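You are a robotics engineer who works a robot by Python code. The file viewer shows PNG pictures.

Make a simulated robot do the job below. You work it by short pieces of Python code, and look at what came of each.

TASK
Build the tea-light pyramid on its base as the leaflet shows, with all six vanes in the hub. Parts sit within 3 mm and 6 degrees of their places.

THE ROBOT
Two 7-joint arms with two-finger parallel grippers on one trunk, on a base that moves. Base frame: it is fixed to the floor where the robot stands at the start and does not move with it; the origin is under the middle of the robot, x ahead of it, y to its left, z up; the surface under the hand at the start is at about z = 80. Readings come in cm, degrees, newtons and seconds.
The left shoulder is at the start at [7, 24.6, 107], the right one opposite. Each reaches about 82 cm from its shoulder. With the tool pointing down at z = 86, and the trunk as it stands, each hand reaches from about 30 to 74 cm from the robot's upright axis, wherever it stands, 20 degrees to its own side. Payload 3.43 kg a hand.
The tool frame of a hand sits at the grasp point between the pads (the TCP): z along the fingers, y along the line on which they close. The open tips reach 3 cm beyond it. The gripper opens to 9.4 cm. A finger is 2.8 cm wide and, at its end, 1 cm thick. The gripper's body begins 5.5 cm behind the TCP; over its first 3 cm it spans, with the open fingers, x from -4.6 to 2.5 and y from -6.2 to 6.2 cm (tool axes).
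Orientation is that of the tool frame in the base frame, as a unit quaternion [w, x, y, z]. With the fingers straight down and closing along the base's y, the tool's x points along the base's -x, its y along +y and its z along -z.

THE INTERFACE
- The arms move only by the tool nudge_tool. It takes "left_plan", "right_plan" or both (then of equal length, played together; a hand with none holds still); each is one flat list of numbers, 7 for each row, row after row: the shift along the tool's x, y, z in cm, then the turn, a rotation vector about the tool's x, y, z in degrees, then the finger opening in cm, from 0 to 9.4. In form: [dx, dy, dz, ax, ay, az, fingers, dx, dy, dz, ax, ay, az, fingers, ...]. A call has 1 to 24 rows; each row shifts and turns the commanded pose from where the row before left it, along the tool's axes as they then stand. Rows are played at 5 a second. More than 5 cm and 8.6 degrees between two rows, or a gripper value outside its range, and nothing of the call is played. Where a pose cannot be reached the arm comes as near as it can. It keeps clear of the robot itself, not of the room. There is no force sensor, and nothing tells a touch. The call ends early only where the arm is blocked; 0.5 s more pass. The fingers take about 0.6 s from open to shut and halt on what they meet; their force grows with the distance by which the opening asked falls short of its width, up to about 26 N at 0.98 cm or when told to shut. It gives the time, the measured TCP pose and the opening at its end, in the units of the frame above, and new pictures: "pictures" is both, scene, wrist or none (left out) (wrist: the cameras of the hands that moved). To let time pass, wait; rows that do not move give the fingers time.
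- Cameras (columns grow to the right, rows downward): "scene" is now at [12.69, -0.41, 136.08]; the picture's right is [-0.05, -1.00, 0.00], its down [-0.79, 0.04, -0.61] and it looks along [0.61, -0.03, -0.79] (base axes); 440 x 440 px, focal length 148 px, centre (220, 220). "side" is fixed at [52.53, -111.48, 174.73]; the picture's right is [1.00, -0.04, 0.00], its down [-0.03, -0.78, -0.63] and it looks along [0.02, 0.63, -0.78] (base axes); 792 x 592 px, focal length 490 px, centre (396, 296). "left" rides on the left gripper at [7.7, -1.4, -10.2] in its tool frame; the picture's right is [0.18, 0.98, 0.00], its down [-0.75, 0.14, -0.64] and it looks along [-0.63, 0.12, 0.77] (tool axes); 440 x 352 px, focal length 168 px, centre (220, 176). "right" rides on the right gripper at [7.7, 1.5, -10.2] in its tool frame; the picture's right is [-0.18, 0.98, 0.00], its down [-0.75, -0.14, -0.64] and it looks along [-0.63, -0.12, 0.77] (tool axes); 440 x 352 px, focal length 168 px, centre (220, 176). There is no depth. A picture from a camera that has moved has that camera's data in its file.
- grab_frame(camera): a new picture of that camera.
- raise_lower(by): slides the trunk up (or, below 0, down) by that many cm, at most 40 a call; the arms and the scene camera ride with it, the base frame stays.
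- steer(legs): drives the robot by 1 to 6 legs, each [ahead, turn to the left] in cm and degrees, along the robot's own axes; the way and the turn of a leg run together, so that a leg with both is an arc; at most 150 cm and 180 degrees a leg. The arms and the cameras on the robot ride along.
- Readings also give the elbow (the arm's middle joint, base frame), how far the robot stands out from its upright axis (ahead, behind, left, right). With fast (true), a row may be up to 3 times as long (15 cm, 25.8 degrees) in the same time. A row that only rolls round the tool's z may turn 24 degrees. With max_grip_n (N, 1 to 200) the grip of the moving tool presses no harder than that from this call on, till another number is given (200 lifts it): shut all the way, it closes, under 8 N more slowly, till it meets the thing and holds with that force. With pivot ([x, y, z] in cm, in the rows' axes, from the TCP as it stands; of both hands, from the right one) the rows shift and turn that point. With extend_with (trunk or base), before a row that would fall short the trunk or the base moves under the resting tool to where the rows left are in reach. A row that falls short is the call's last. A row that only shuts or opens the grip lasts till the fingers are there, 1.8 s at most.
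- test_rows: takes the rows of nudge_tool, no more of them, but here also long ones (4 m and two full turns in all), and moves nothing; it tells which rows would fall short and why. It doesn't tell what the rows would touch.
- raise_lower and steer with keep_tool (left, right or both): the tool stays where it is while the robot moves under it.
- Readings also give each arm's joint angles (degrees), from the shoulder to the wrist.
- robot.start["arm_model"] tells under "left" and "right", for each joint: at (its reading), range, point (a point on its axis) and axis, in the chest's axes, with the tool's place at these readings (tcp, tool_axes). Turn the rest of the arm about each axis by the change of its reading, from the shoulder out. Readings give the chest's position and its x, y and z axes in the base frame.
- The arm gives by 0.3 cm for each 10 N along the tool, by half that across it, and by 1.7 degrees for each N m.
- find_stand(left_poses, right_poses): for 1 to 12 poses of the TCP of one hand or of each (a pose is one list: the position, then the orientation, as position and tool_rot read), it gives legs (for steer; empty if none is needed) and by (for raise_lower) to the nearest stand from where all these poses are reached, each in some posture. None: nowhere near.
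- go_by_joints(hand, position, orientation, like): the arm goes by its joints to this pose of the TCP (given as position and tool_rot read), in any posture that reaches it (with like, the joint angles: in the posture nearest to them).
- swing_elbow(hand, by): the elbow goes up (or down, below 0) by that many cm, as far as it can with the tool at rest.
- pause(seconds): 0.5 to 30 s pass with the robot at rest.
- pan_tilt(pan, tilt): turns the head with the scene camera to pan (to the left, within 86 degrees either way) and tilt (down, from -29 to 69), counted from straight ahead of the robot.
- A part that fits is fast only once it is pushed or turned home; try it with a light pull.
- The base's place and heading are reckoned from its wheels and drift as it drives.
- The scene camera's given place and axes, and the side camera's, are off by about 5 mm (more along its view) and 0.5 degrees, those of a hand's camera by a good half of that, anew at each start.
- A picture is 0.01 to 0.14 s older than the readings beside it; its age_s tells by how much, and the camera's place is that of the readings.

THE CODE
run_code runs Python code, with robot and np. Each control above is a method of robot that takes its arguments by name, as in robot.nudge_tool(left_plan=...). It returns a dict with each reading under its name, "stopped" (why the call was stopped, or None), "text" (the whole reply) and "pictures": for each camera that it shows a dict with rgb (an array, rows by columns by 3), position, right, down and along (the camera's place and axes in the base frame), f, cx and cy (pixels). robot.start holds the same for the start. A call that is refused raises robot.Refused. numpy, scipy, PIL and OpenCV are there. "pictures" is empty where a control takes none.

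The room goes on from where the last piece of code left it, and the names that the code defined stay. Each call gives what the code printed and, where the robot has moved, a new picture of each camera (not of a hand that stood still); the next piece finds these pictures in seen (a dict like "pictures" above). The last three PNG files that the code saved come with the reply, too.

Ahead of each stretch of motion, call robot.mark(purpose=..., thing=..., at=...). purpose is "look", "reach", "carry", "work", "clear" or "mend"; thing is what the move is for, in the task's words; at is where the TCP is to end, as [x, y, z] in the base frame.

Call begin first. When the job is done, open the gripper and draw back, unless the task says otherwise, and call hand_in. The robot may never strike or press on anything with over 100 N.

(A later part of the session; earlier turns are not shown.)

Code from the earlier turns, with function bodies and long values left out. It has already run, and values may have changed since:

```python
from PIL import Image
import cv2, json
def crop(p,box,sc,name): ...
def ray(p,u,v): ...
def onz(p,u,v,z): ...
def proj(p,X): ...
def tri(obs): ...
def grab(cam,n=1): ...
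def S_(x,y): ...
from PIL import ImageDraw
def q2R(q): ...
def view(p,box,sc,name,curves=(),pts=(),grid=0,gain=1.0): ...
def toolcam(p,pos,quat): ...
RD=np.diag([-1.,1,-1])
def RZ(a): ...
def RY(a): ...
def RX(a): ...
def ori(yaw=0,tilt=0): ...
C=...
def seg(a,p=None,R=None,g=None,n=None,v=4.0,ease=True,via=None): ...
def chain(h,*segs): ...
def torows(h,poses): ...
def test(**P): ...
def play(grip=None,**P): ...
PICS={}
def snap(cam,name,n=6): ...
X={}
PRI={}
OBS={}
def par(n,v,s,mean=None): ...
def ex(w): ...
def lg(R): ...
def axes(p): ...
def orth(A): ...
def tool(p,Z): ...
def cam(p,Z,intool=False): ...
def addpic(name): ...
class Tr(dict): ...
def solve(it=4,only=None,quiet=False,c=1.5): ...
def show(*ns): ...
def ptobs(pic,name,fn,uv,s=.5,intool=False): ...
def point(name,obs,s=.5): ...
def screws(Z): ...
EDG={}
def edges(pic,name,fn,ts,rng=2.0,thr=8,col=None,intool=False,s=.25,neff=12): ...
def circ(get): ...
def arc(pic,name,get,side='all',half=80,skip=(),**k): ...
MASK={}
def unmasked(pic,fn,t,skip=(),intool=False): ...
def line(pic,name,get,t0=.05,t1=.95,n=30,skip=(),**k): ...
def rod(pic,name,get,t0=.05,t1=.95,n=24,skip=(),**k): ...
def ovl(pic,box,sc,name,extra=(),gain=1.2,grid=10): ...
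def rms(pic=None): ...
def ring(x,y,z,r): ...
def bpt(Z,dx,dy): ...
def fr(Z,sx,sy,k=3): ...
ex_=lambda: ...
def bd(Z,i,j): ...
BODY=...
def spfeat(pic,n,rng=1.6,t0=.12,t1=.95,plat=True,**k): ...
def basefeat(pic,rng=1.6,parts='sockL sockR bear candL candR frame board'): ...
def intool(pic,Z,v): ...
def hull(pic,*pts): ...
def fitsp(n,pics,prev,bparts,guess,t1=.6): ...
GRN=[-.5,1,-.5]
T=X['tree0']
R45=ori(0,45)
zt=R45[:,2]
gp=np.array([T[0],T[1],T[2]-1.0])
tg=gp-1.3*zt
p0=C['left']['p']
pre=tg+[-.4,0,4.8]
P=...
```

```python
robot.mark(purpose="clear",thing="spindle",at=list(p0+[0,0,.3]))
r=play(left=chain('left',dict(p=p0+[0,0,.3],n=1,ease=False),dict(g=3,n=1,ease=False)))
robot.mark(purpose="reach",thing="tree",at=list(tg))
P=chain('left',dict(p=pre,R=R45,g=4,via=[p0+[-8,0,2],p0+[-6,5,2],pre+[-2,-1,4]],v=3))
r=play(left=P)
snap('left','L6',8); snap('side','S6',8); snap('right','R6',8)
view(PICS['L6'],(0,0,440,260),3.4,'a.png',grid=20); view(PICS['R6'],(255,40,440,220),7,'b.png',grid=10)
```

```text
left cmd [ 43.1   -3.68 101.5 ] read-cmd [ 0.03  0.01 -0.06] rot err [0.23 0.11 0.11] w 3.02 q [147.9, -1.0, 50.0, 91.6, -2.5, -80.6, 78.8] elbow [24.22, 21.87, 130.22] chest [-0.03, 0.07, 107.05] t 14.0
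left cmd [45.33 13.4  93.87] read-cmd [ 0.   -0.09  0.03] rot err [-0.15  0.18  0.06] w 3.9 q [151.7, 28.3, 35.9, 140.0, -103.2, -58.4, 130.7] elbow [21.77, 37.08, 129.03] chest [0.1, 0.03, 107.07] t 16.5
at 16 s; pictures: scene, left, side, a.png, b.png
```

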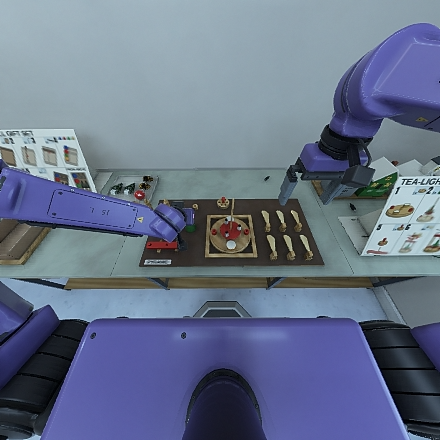

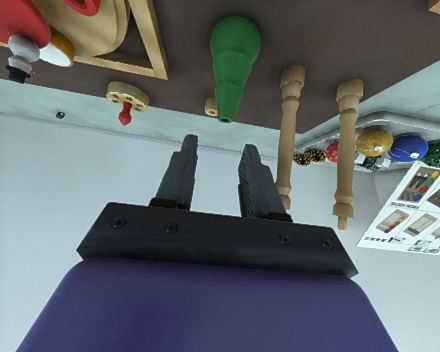

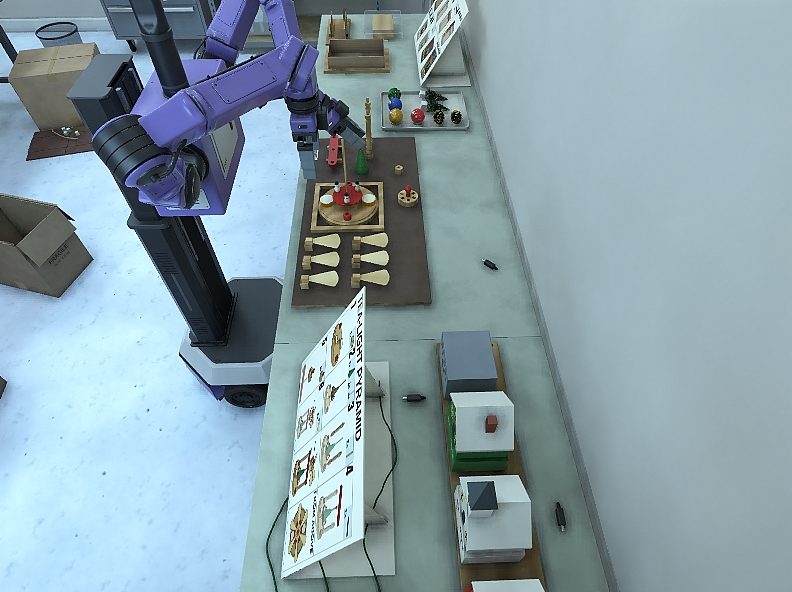

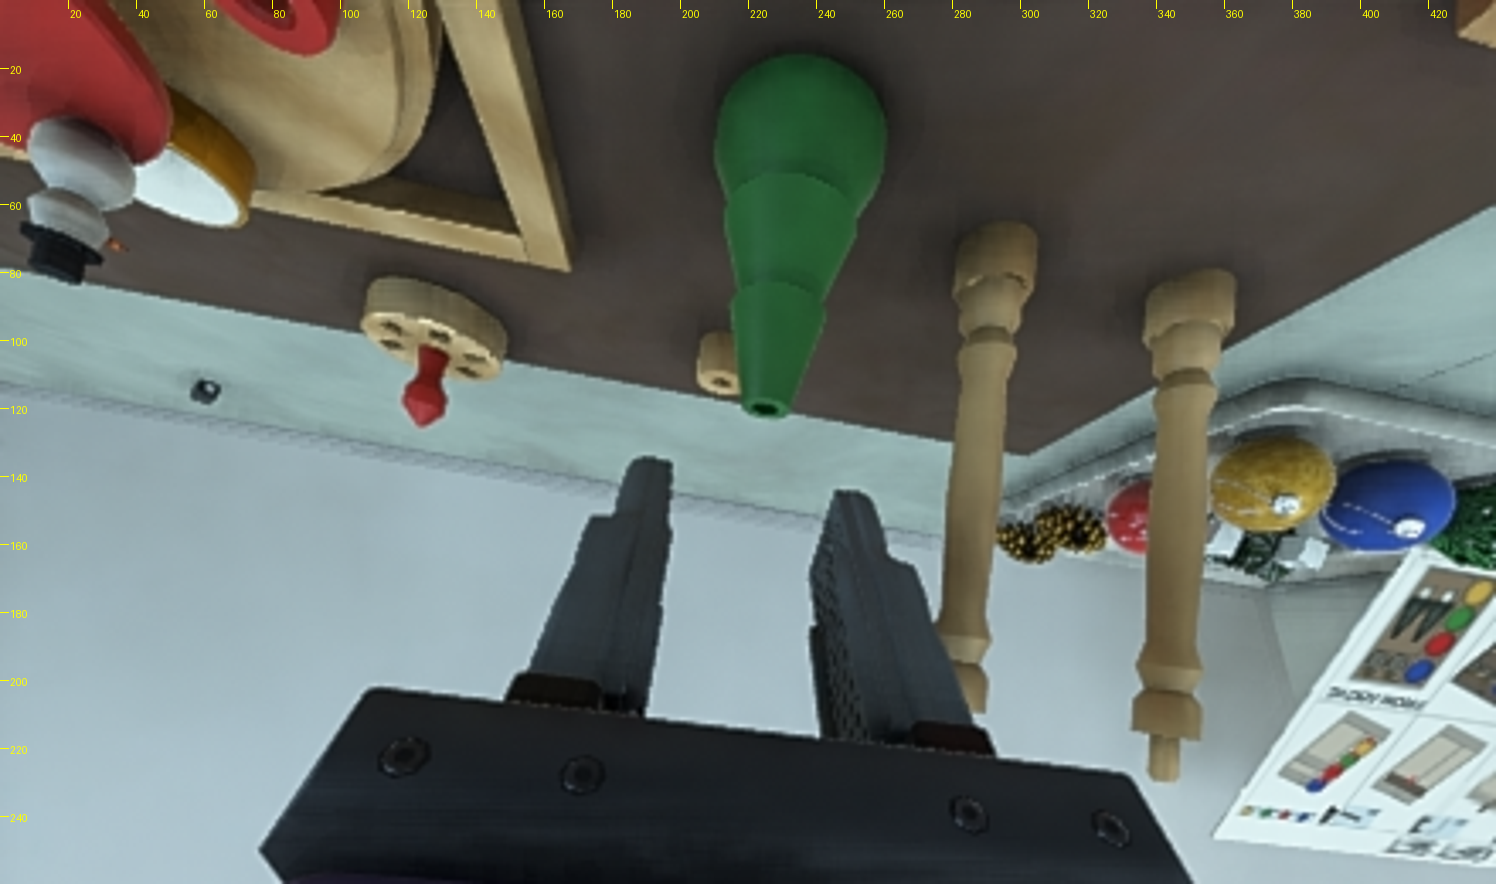

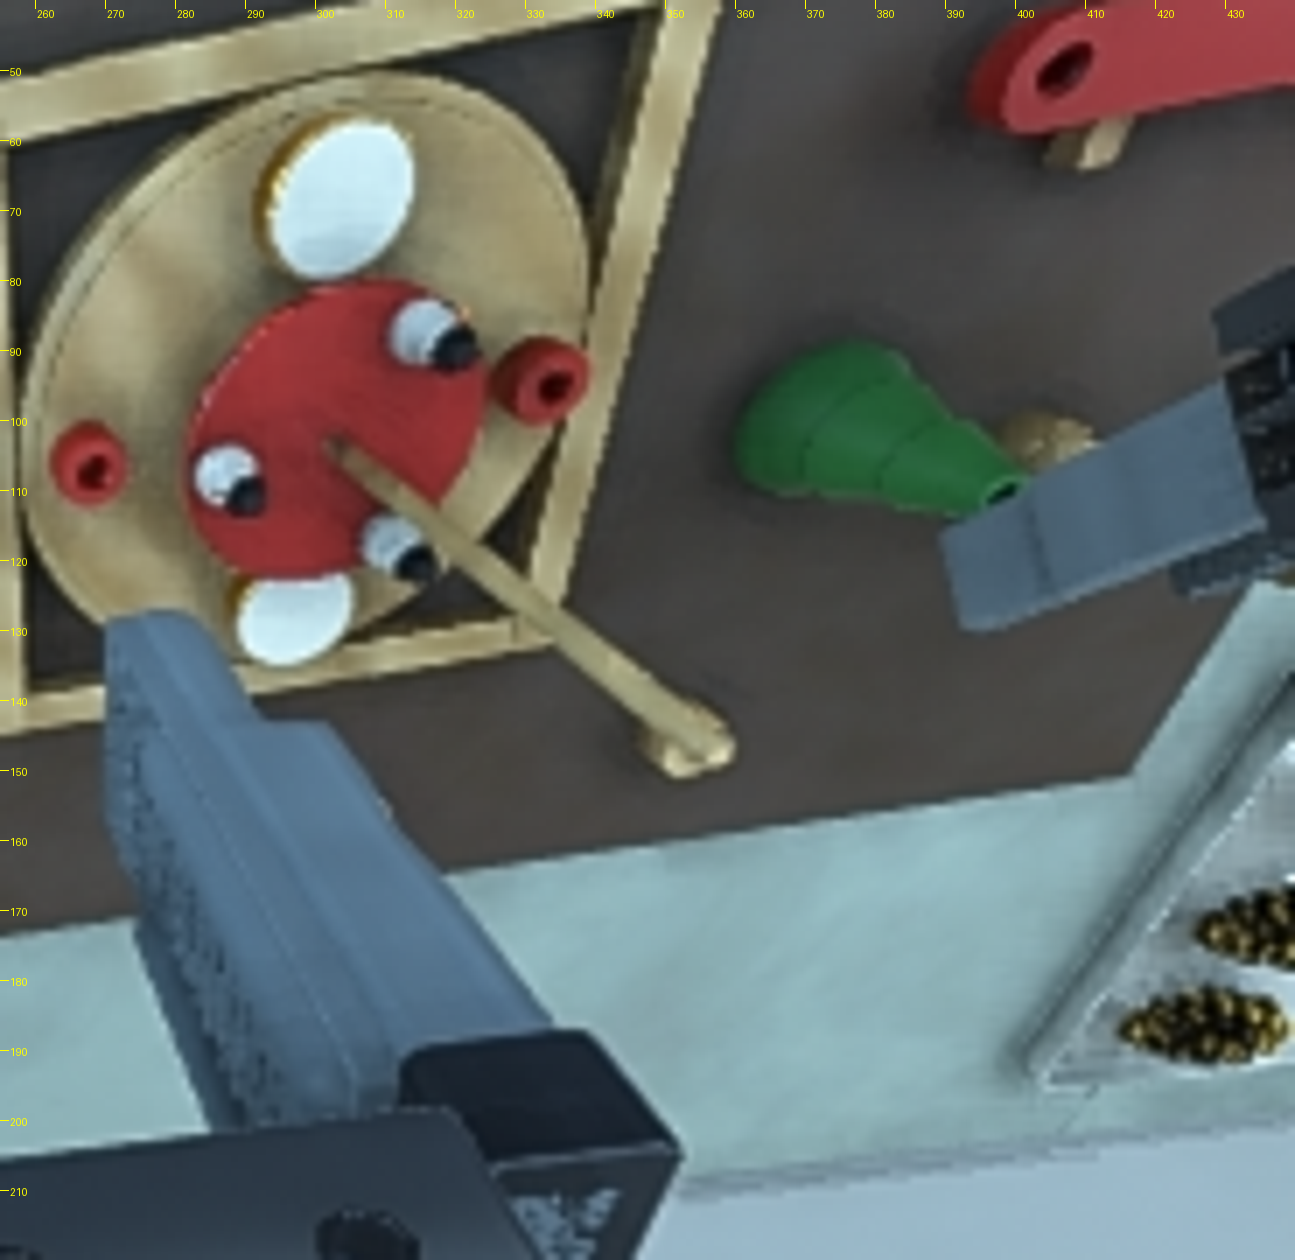

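```python
for n in('L6','S6','R6'): addpic(n)
MASK['L6']=[BODY['left'],[(148,205),(184,132),(200,132),(192,212)],[(234,215),(234,165),(243,141),(257,143),(294,222)],[(0,0),(76,0),(76,90),(0,90)],[(105,80),(150,80),(150,128),(105,128)],[(203,95),(245,95),(235,125),(203,125)],[(278,70),(305,70),(292,210),(272,210)],[(335,75),(366,75),(355,230),(330,230)]]
MASK['R6']=MASK['R0']+[[(385,80),(440,80),(440,135),(385,135)]]
fitsp('sp5',['S6','R6'],'sp4','sockL sockR candR frame board',X['sp4'],t1=.85)
for rng in(2.5,1.5,1.3):
    basefeat('L6',rng,'frame board')
    arc('L6','thole',lambda Z:(*Z['tree0'],Z['trr'][1]),rng=1.5,col=[0,1,0],thr=8)
    arc('L6','tbase',lambda Z:(*Z['tree0'][:2],Z['bz'][5]+.05,Z['trr'][2]),'near',70,rng=rng,col=GRN,thr=6,s=.4)
    solve(2)
show('m_left','m_right','o_left','base','bz','sp5','tree0','trr','d_L6'); rms('L6')
T=X['tree0']
ovl('L6',(200,0,370,240),6,'a.png',[ring(*T,.68)])
ovl('L6',(95,70,160,135),16,'b.png',[ring(60.2,-1.05,83.2,2.9)])
```

```text
m_left [ 0.19 -0.01  0.08  0.08  0.12  0.05] +- [0.06 0.02 0.07 0.05 0.07 0.07]
m_right [ 0.09  0.29 -0.06 -0.01  0.1  -0.06] +- [0.05 0.02 0.07 0.06 0.07 0.08]
o_left [-0.02 -0.07 -0.02  0.07  0.09  0.03] +- [0.03 0.03 0.03 0.06 0.06 0.06]
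base [43.   -3.67  0.03] +- [0.06 0.03 0.06]
bz [84.95 85.17 84.74 83.27 82.53 81.33] +- [0.07 0.07 0.07 0.07 0.07 0.07]
sp5 [ 43.02  -3.66  85.92  42.97  -3.66 103.67] +- [0.06 0.04 0.08 0.07 0.07 0.11]
tree0 [46.66 13.38 89.14] +- [0.06 0.03 0.07]
trr [0.67 0.28 2.11] +- [0.02 0.01 0.01]
d_L6 [ 0.01 -0.04  0.01 -0.14 -0.03 -0.01] +- [0.04 0.03 0.04 0.06 0.07 0.07]
{'fr0': 0.11, 'fr3': 0.1, 'bd0': 0.11, 'bd3': 0.11, 'tbase': 0.33}
at 16 s; pictures: a.png, b.png
```

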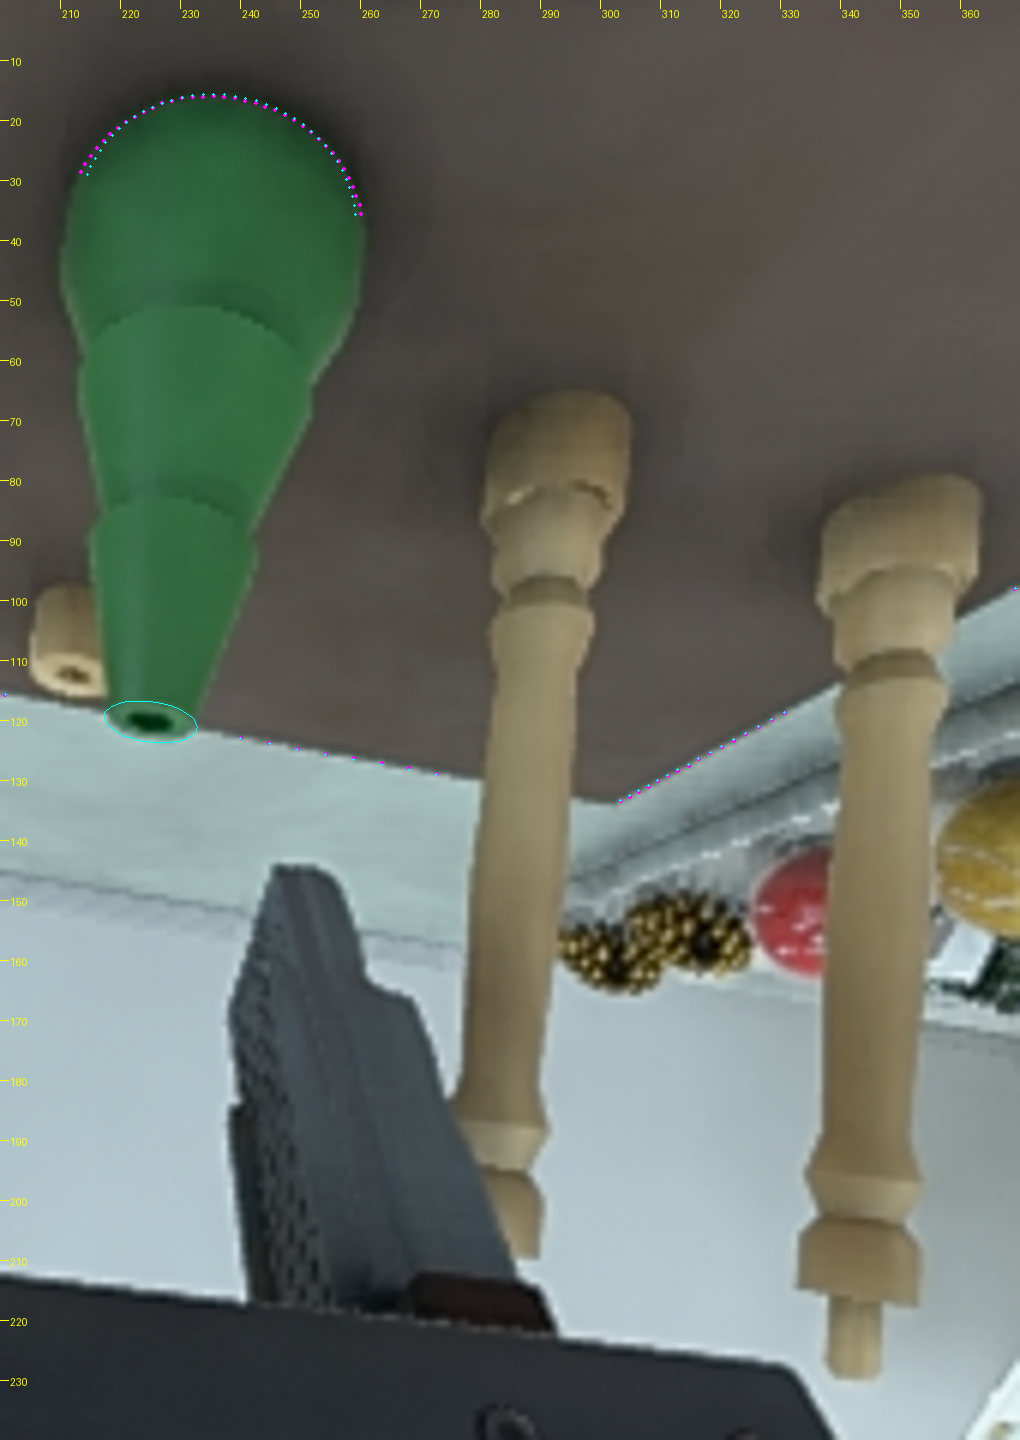

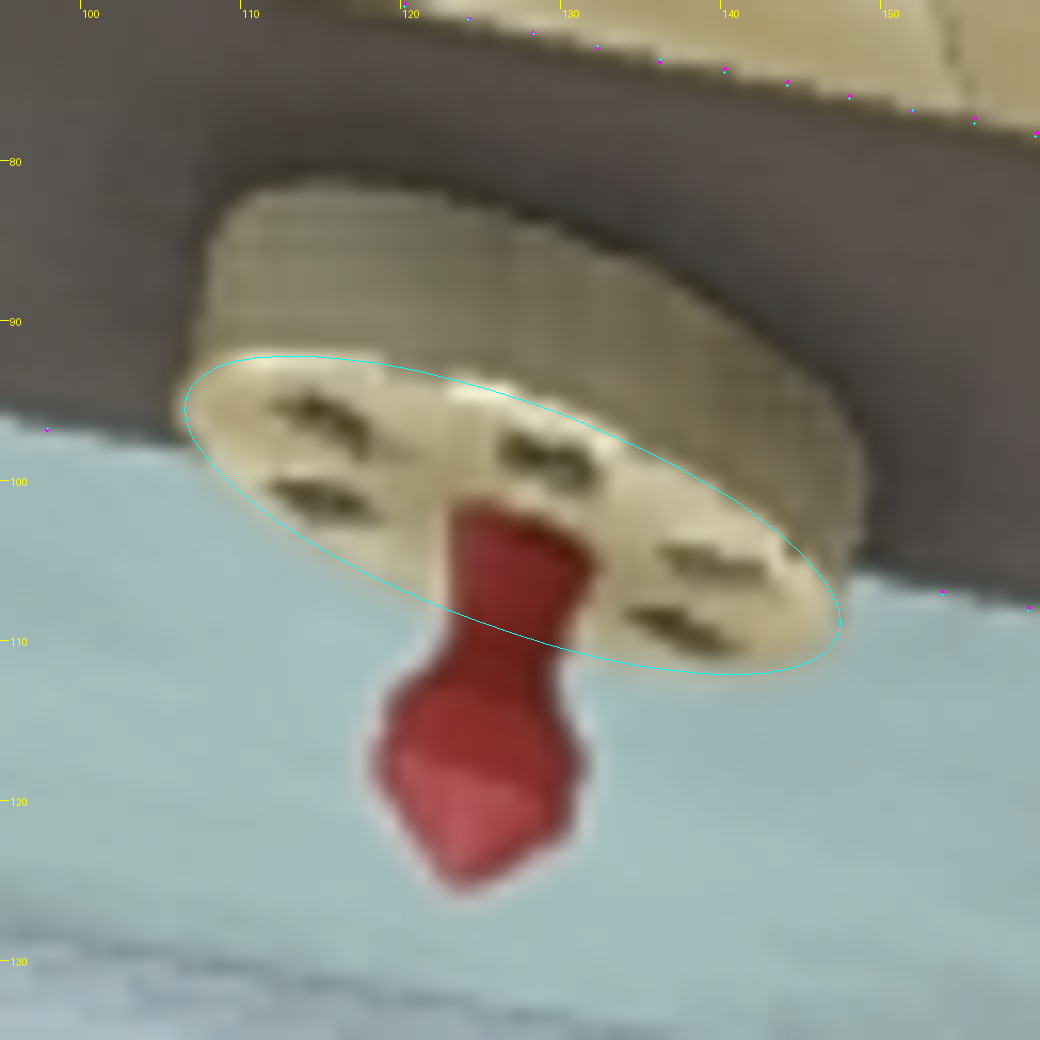

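```python
def unroll(pic,x,y,z0,z1,hw=3,ppc=70,gain=1.3):
    """resample the picture on the vertical plane through (x,y) that faces the camera"""
    c=cam(PICS[pic],X); v=np.array([x,y])-c['position'][:2]; v/=np.linalg.norm(v); s=np.array([v[1],-v[0],0])
    a=np.arange(-hw,hw,1/ppc); z=np.arange(z1,z0,-1/ppc); A,Zz=np.meshgrid(a,z)
    Pw=np.array([x,y,0])+A[...,None]*s+Zz[...,None]*np.array([0,0,1.]); uv=proj(c,Pw).astype(np.float32)-.5
    im=cv2.remap(PICS[pic]['rgb'],uv[...,0],uv[...,1],cv2.INTER_CUBIC)
    im=Image.fromarray(np.clip(255*(im/255.)**(1/gain),0,255).astype(np.uint8)); d=ImageDraw.Draw(im)
    for k in range(int(np.ceil(z0)),int(z1)+1):
        d.line([(0,(z1-k)*ppc),(im.width,(z1-k)*ppc)],fill=(255,255,0),width=1); d.text((2,(z1-k)*ppc-11),str(k),fill=(255,0,0))
    for k in range(-int(hw),int(hw)+1): d.line([((k+hw)*ppc,0),((k+hw)*ppc,im.height)],fill=(0,255,255) if k else (255,0,255),width=1)
    return im
def hcat(ims,name):
    W=sum(i.width+6 for i in ims); o=Image.new('RGB',(W,max(i.height for i in ims))); x=0
    for i in ims: o.paste(i,(x,0)); x+=i.width+6
    o.save(name)
par('post1',[49.0,20.4,83,49.0,20.4,97],1); par('post2',[49.0,27.3,83,49.0,27.3,97],1); par('por',[.72],.2)
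for n in('post1','post2'): OBS[(n,'z')]=lambda Z,n=n:np.r_[(Z[n][2]-83)/.001,(Z[n][5]-97)/.001]
point('pp1',[('L0',223.5,136.7),('L1',324.3,39),('S0',367.6,120)]); point('pp2',[('L0',272.7,144.7),('L1',396,55),('L6',342.1,229.3),('S0',367.6,98)])
solve(3,only=['pp1','pp2']); show('pp1','pp2')
X['post1'][[0,1,3,4]]=X['pp1'][[0,1,0,1]]; X['post2'][[0,1,3,4]]=X['pp2'][[0,1,0,1]]
MASK['L6']=MASK['L6'][:3]
for rng in(2.5,1.5):
    for k in('L0','L1','L3','L4','L6'):
        for n in('post1','post2'):
            if k=='L1' and n=='post2': continue
            rod(k,n,lambda Z,n=n:(Z[n][:3],Z[n][3:],Z['por'][0]),.25,.62 if k!='L6' else .8,n=16,rng=rng,thr=6,s=.35,col=[1,0,-.6] if k=='L6' else None)
    solve(2,only=['post1','post2','por'])
show('post1','post2','por')
hcat([unroll('L6',T[0],T[1],80.5,99,3),unroll('L6',*X['post1'][3:5],80.5,99,2),unroll('L6',*X['post2'][3:5],80.5,99,2),unroll('L6',60.2,-1.05,80.5,99,3.3)],'a.png')
```

```text
pp1 [49.04 20.41 96.62] +- [0.03 0.06 0.15]
pp2 [48.9  27.34 97.47] +- [0.03 0.04 0.04]
post1 [49.03 20.42 83.   49.   20.43 97.  ] +- [0.02 0.03 0.   0.03 0.03 0.  ]
post2 [49.05 27.39 83.   49.1  27.62 97.  ] +- [0.07 0.09 0.   0.09 0.1  0.  ]
por [0.74] +- [0.]
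at 16 s; pictures: a.png
```

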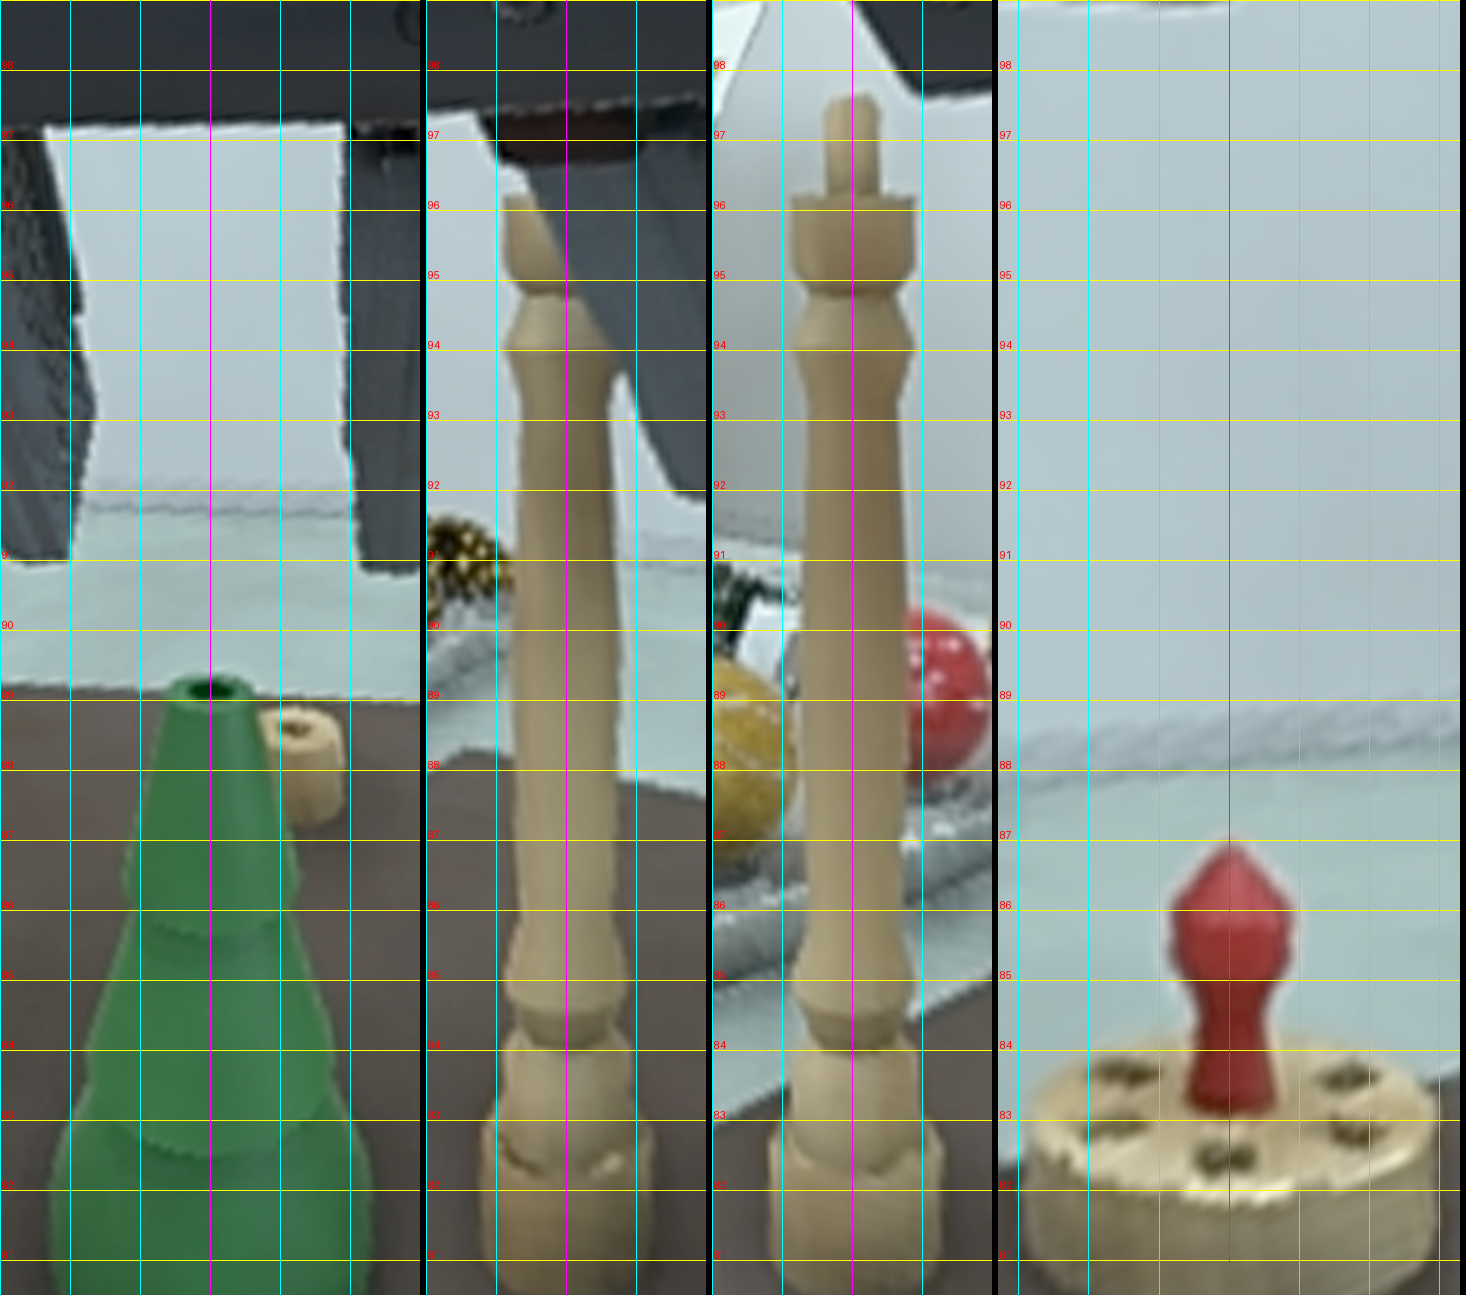

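```python
tg=np.array([45.43,13.48,88.55])
robot.mark(purpose="reach",thing="tree",at=list(tg))
r=play(left=chain('left',dict(p=tg,n=5),dict(g=0,n=1,ease=False)),grip=12)
snap('left','L7',8); snap('side','S7',8); snap('right','R7',8)
view(PICS['L7'],(140,40,320,220),6,'a.png',grid=10,gain=1.3); view(PICS['R7'],(340,60,440,160),10,'b.png',grid=10)
```

```text
left cmd [45.43 13.48 88.55] read-cmd [-0.07 -0.05  0.05] rot err [ 0.   -0.03  0.  ] w 2.69 q [141.0, 25.9, 34.1, 138.7, -115.2, -62.5, 141.4] elbow [25.81, 36.03, 126.33] chest [0.09, 0.02, 107.08] t 18.8
at 19 s; pictures: scene, left, side, a.png, b.png
```

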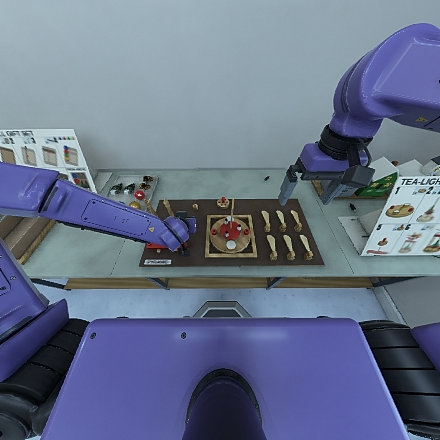

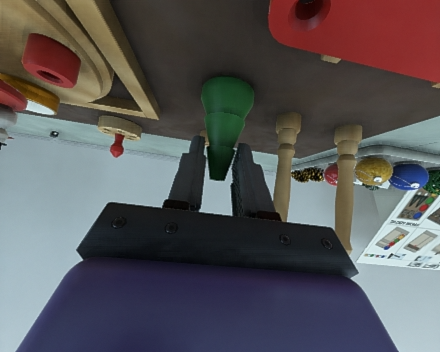

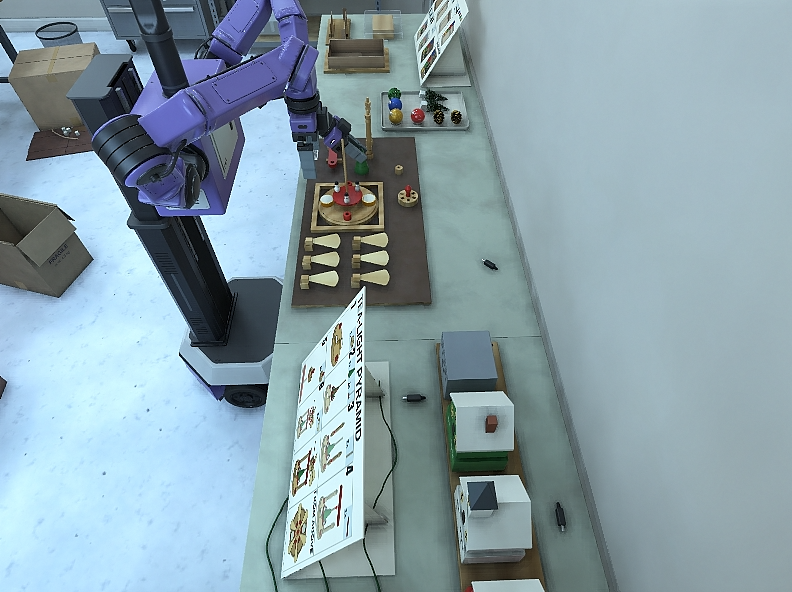

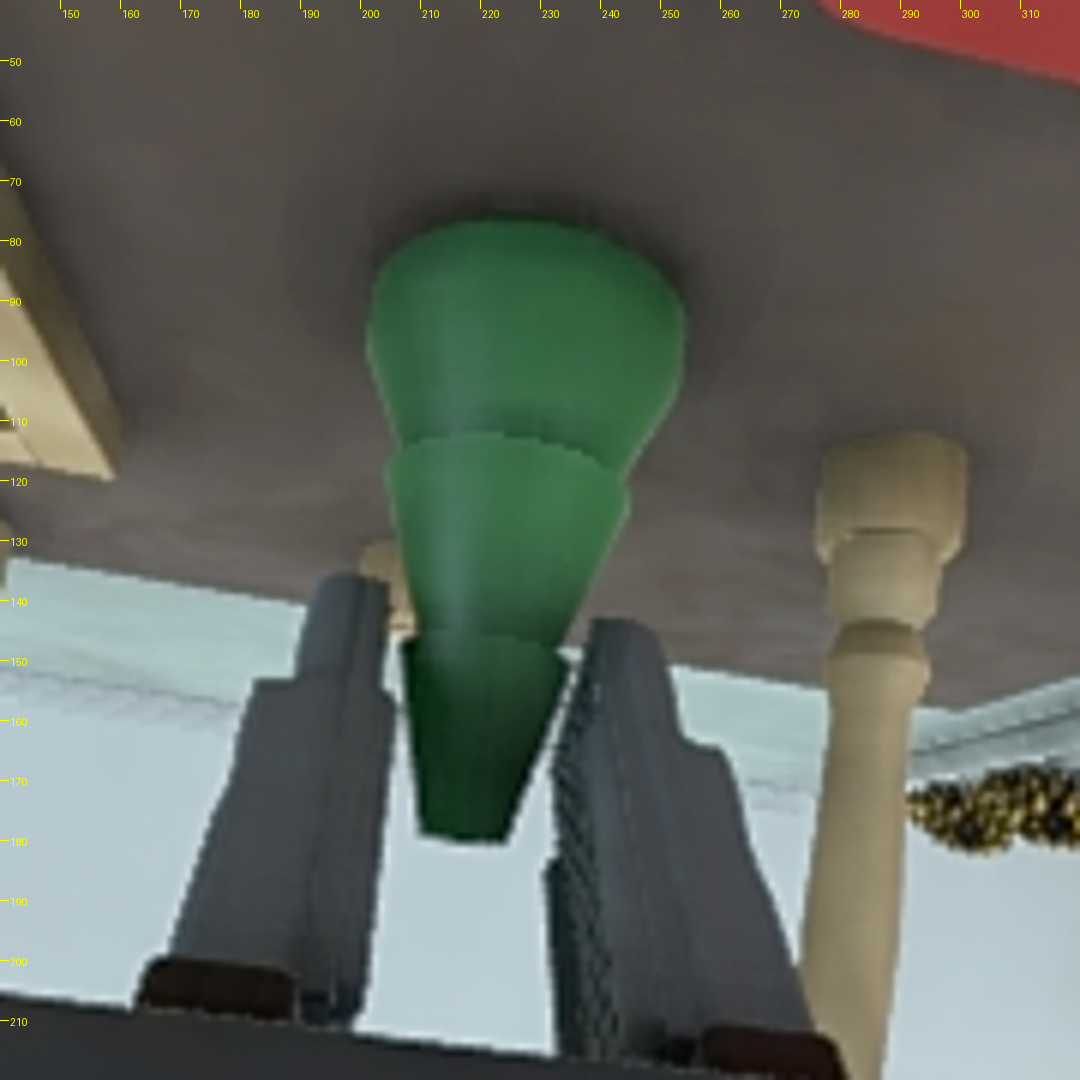

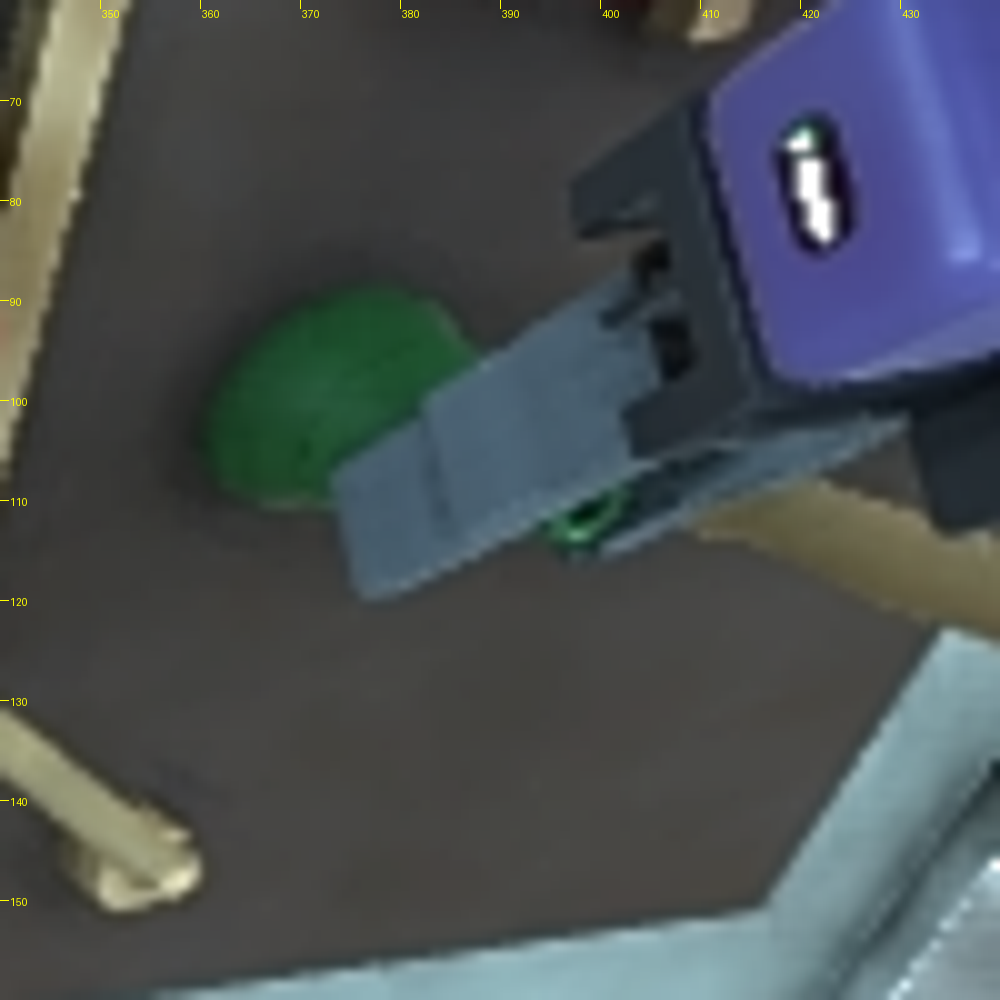

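```python
for n in('L7','S7','R7'): addpic(n)
MASK['L7']=[BODY['left'],[(160,205),(190,133),(207,133),(202,212)],[(229,215),(230,165),(237,141),(252,143),(284,222)]]
def frame_(a,b):
    u=(b-a)/np.linalg.norm(b-a); e1=np.array([1.,0,0]); e1=e1-u*(u@e1); e1/=np.linalg.norm(e1); return u,e1,np.cross(u,e1)
def arc3(pic,name,get,side='near',half=70,skip=(),**k):
    """get -> centre, axis point, r"""
    def fn(Z,t,cp):
        a,b,r=get(Z); u,e1,e2=frame_(a,b); return a+r*(np.cos(t)[:,None]*e1+np.sin(t)[:,None]*e2)
    c=cam(PICS[pic],X); a,b,r=get(X); u,e1,e2=frame_(a,b); v=a-c['position']; a0=np.arctan2(v@e2,v@e1)
    n=int(np.clip(2*np.pi*r*c['f']/np.linalg.norm(v)/1.2,12,120)); t=np.linspace(0,2*np.pi,n,endpoint=False); da=np.degrees(np.abs((t-a0+np.pi)%(2*np.pi)-np.pi))
    t=t[da<half] if side=='far' else t[da>180-half] if side=='near' else t
    edges(pic,name,fn,unmasked(pic,fn,t,skip),**k)
def cone(pic,name,get,t0=.15,t1=.85,n=12,skip=(),sides=(1,-1),**k):
    for sg in sides:
        def fn(Z,t,cp,sg=sg):
            a,b,ra,rb=get(Z); L=np.linalg.norm(b-a); u=(b-a)/L; v=cp-a; h=v@u; v=v-u*h; d=np.linalg.norm(v); v=v/d
            c=np.clip((ra+(rb-ra)*h/L)/d,-.99,.99)
            return a+(b-a)*t[:,None]+(ra+(rb-ra)*t)[:,None]*(sg*np.cross(u,v)*np.sqrt(1-c*c)+v*c)
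        edges(pic,name+str(sg),fn,unmasked(pic,fn,np.linspace(t0,t1,n),skip),**k)
# tree pose: bottom xyz, lean (dx,dy per unit height)
def ax(Z,n,h):
    v=Z[n]; u=np.array([v[3],v[4],1.]); return v[:3]+h*u/np.linalg.norm(u)
par('tp',[2.25,1.72,1.78,1.15,1.25,.6,2.2,2.3,5.0,7.8],.15)
def treefeat(pic,n,rng=1.6,tiers=(0,1,2),bottom=True,rims=True,skip=()):
    H=[(.5,2.1),(2.4,4.8),(5.1,7.8)]
    for i in tiers: cone(pic,n+'c%d'%i,lambda Z,i=i:(ax(Z,n,H[i][0]),ax(Z,n,H[i][1]),Z['tp'][2*i],Z['tp'][2*i+1]),rng=rng,col=GRN,thr=5,s=.3,skip=skip)
    if bottom: arc3(pic,n+'bot',lambda Z:(ax(Z,n,0),ax(Z,n,1),Z['tp'][6]),'near',75,rng=rng,col=GRN,thr=5,s=.3,skip=skip)
    if rims: arc3(pic,n+'rim',lambda Z:(ax(Z,n,Z['tp'][7]),ax(Z,n,9),Z['tp'][2]),'near',55,rng=rng,col=[0,1,0],thr=4,s=.4,skip=skip)
par('tA',[*X['tree0'][:2],X['bz'][5],0,0],[1,1,1,.001,.001]); OBS[('tA','tie')]=lambda Z:(Z['tA'][:3]-[*Z['tree0'][:2],Z['bz'][5]])/.01
par('tB',X['tA'],[1,1,1,.1,.1]); OBS[('tB','tie')]=lambda Z:np.r_[(Z['tB'][2]-Z['bz'][5])/.03]
for k in [k for k in OBS if k[1]=='tbase']: OBS.pop(k); EDG.pop(k)
for rng in(2.5,1.6,1.3):
    treefeat('L6','tA',rng); treefeat('L7','tB',rng); basefeat('L7',rng,'frame')
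    for k in('L3','L4','R0','S0'): treefeat(k,'tA',rng,rims=False)
    line('L7','bd0',lambda Z:(bd(Z,1,1),bd(Z,1,0)),t0=.02,t1=.98,n=70,rng=rng,thr=18,s=.35,skip=[[(200,120),(245,120),(245,170),(200,170)],[(270,120),(300,120),(300,170),(270,170)],[(95,110),(145,110),(145,160),(95,160)]])
    solve(2,only=['tA','tB','tp','tree0','d_L7','d_L6'])
show('tA','tB','tp','d_L7'); rms('L7')
print(intool('L7',X,X['tB'][:3]))
robot.mark(purpose="carry",thing="tree",at=[41.8,-3.6,93.2])
r=play(left=chain('left',dict(p=C['left']['p']+[0,0,3.5],n=4)))
snap('left','L8',8); addpic('L8'); MASK['L8']=MASK['L7']
hcat([ovl('L7',(180,60,280,200),7,None),view(PICS['L8'],(180,60,280,200),7,None,grid=10,gain=1.2)],'a.png')
```

```text
tA [46.63 13.36 81.34 -0.    0.  ] +- [0.01 0.01 0.01 0.   0.  ]
tB [46.37 13.41 81.36  0.11  0.02] +- [0.07 0.02 0.02 0.02 0.  ]
tp [2.42 1.78 1.85 1.09 1.26 0.6  2.04 2.18 5.   7.8 ] +- [0.01 0.01 0.01 0.01 0.01 0.01 0.01 0.03 0.15 0.15]
d_L7 [ 0.04  0.    0.04 -0.06 -0.12  0.04] +- [0.04 0.02 0.02 0.06 0.06 0.07]
{'tBc01': 0.21, 'tBc0-1': 0.16, 'tBc11': 0.18, 'tBc1-1': 0.17, 'tBbot': 0.13, 'tBrim': 0.34, 'fr0': 0.12, 'fr3': 0.12, 'bd0': 0.09}
[ 4.45 -0.01  5.75]
left cmd [45.43 13.48 92.05] read-cmd [ 0.07 -0.06 -0.01] rot err [ 0.   -0.03  0.  ] w 2.69 q [148.0, 27.6, 35.2, 139.5, -107.7, -59.6, 134.3] elbow [23.34, 36.88, 128.23] chest [0.09, 0.01, 107.08] t 20.1
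at 20 s; pictures: scene, left, side, a.png
```

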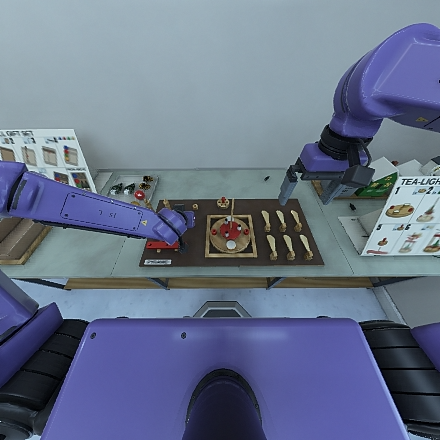

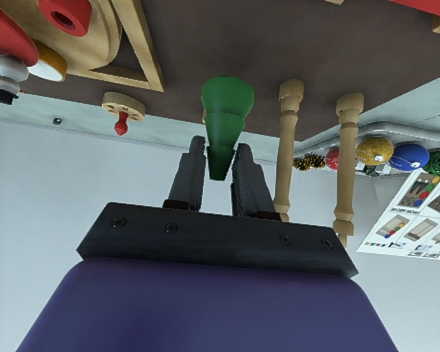

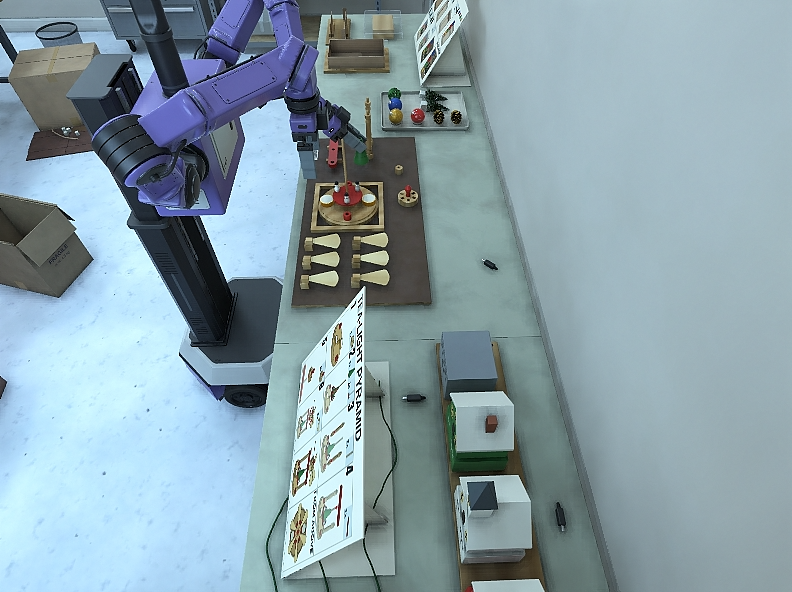

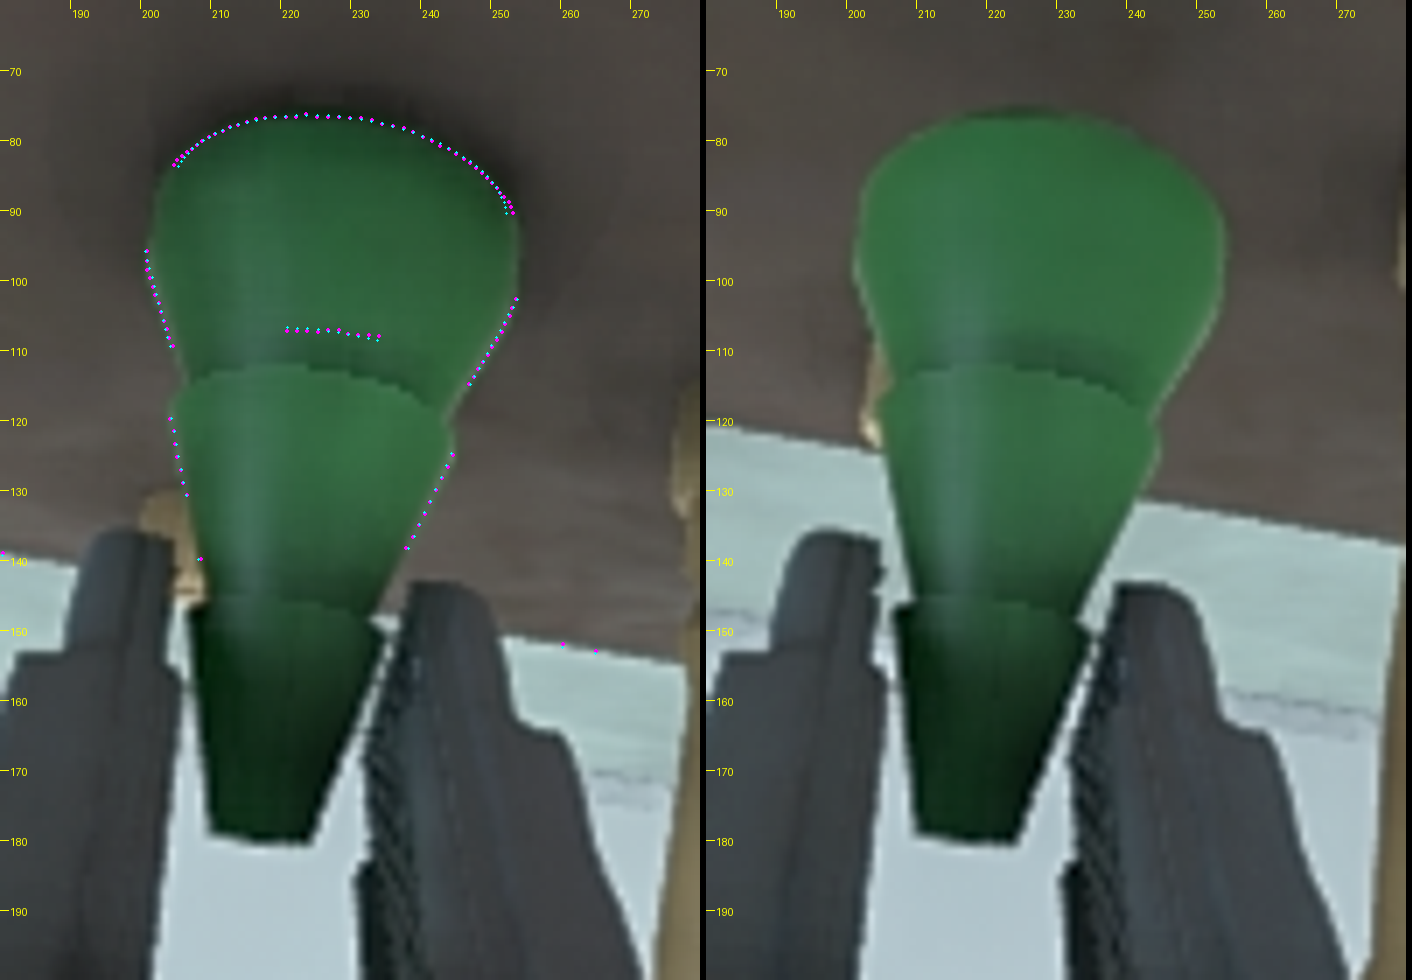

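```python
p0=C['left']['p']; hov=np.array([45.43+(42.98-46.64),13.48+(-3.66-13.38),112.1])
P=chain('left',dict(p=hov,via=[p0+[0,0,14],[44,8,115],hov+[0,4,2]],v=3.5))
for q in P: print(q['p'])
r=play(left=P)
snap('left','L9',8); snap('side','S9',8); snap('right','R9',8)
for n in('L9','S9','R9'): addpic(n)
view(PICS['L9'],(160,0,300,200),6,'a.png',grid=10,gain=1.3); view(PICS['R9'],(300,90,440,230),8,'b.png',grid=10,gain=1.3); view(PICS['S9'],(300,70,390,210),8,'c.png',grid=10,gain=1.3)
```

```text
[45.43 13.47 92.75]
[45.41 13.4  94.84]
[45.32 13.07 98.06]
[ 45.15  12.42 101.35]
[ 44.88  11.41 104.53]
[ 44.49   9.95 107.52]
[ 43.97   7.94 110.14]
[ 43.31   5.33 112.12]
[ 42.59   2.23 113.12]
[ 42.    -0.94 113.  ]
[ 41.79  -2.93 112.39]
[ 41.77  -3.56 112.1 ]
left cmd [ 41.77  -3.56 112.1 ] read-cmd [-0.05 -0.19  0.01] rot err [-0.15 -0.03  0.06] w 2.69 q [155.6, 12.2, 70.4, 112.0, -52.4, -81.9, 117.2] elbow [19.76, 28.08, 132.9] chest [-0.1, 0.02, 107.02] t 23.1
at 23 s; pictures: scene, left, side, a.png, b.png, c.png
```

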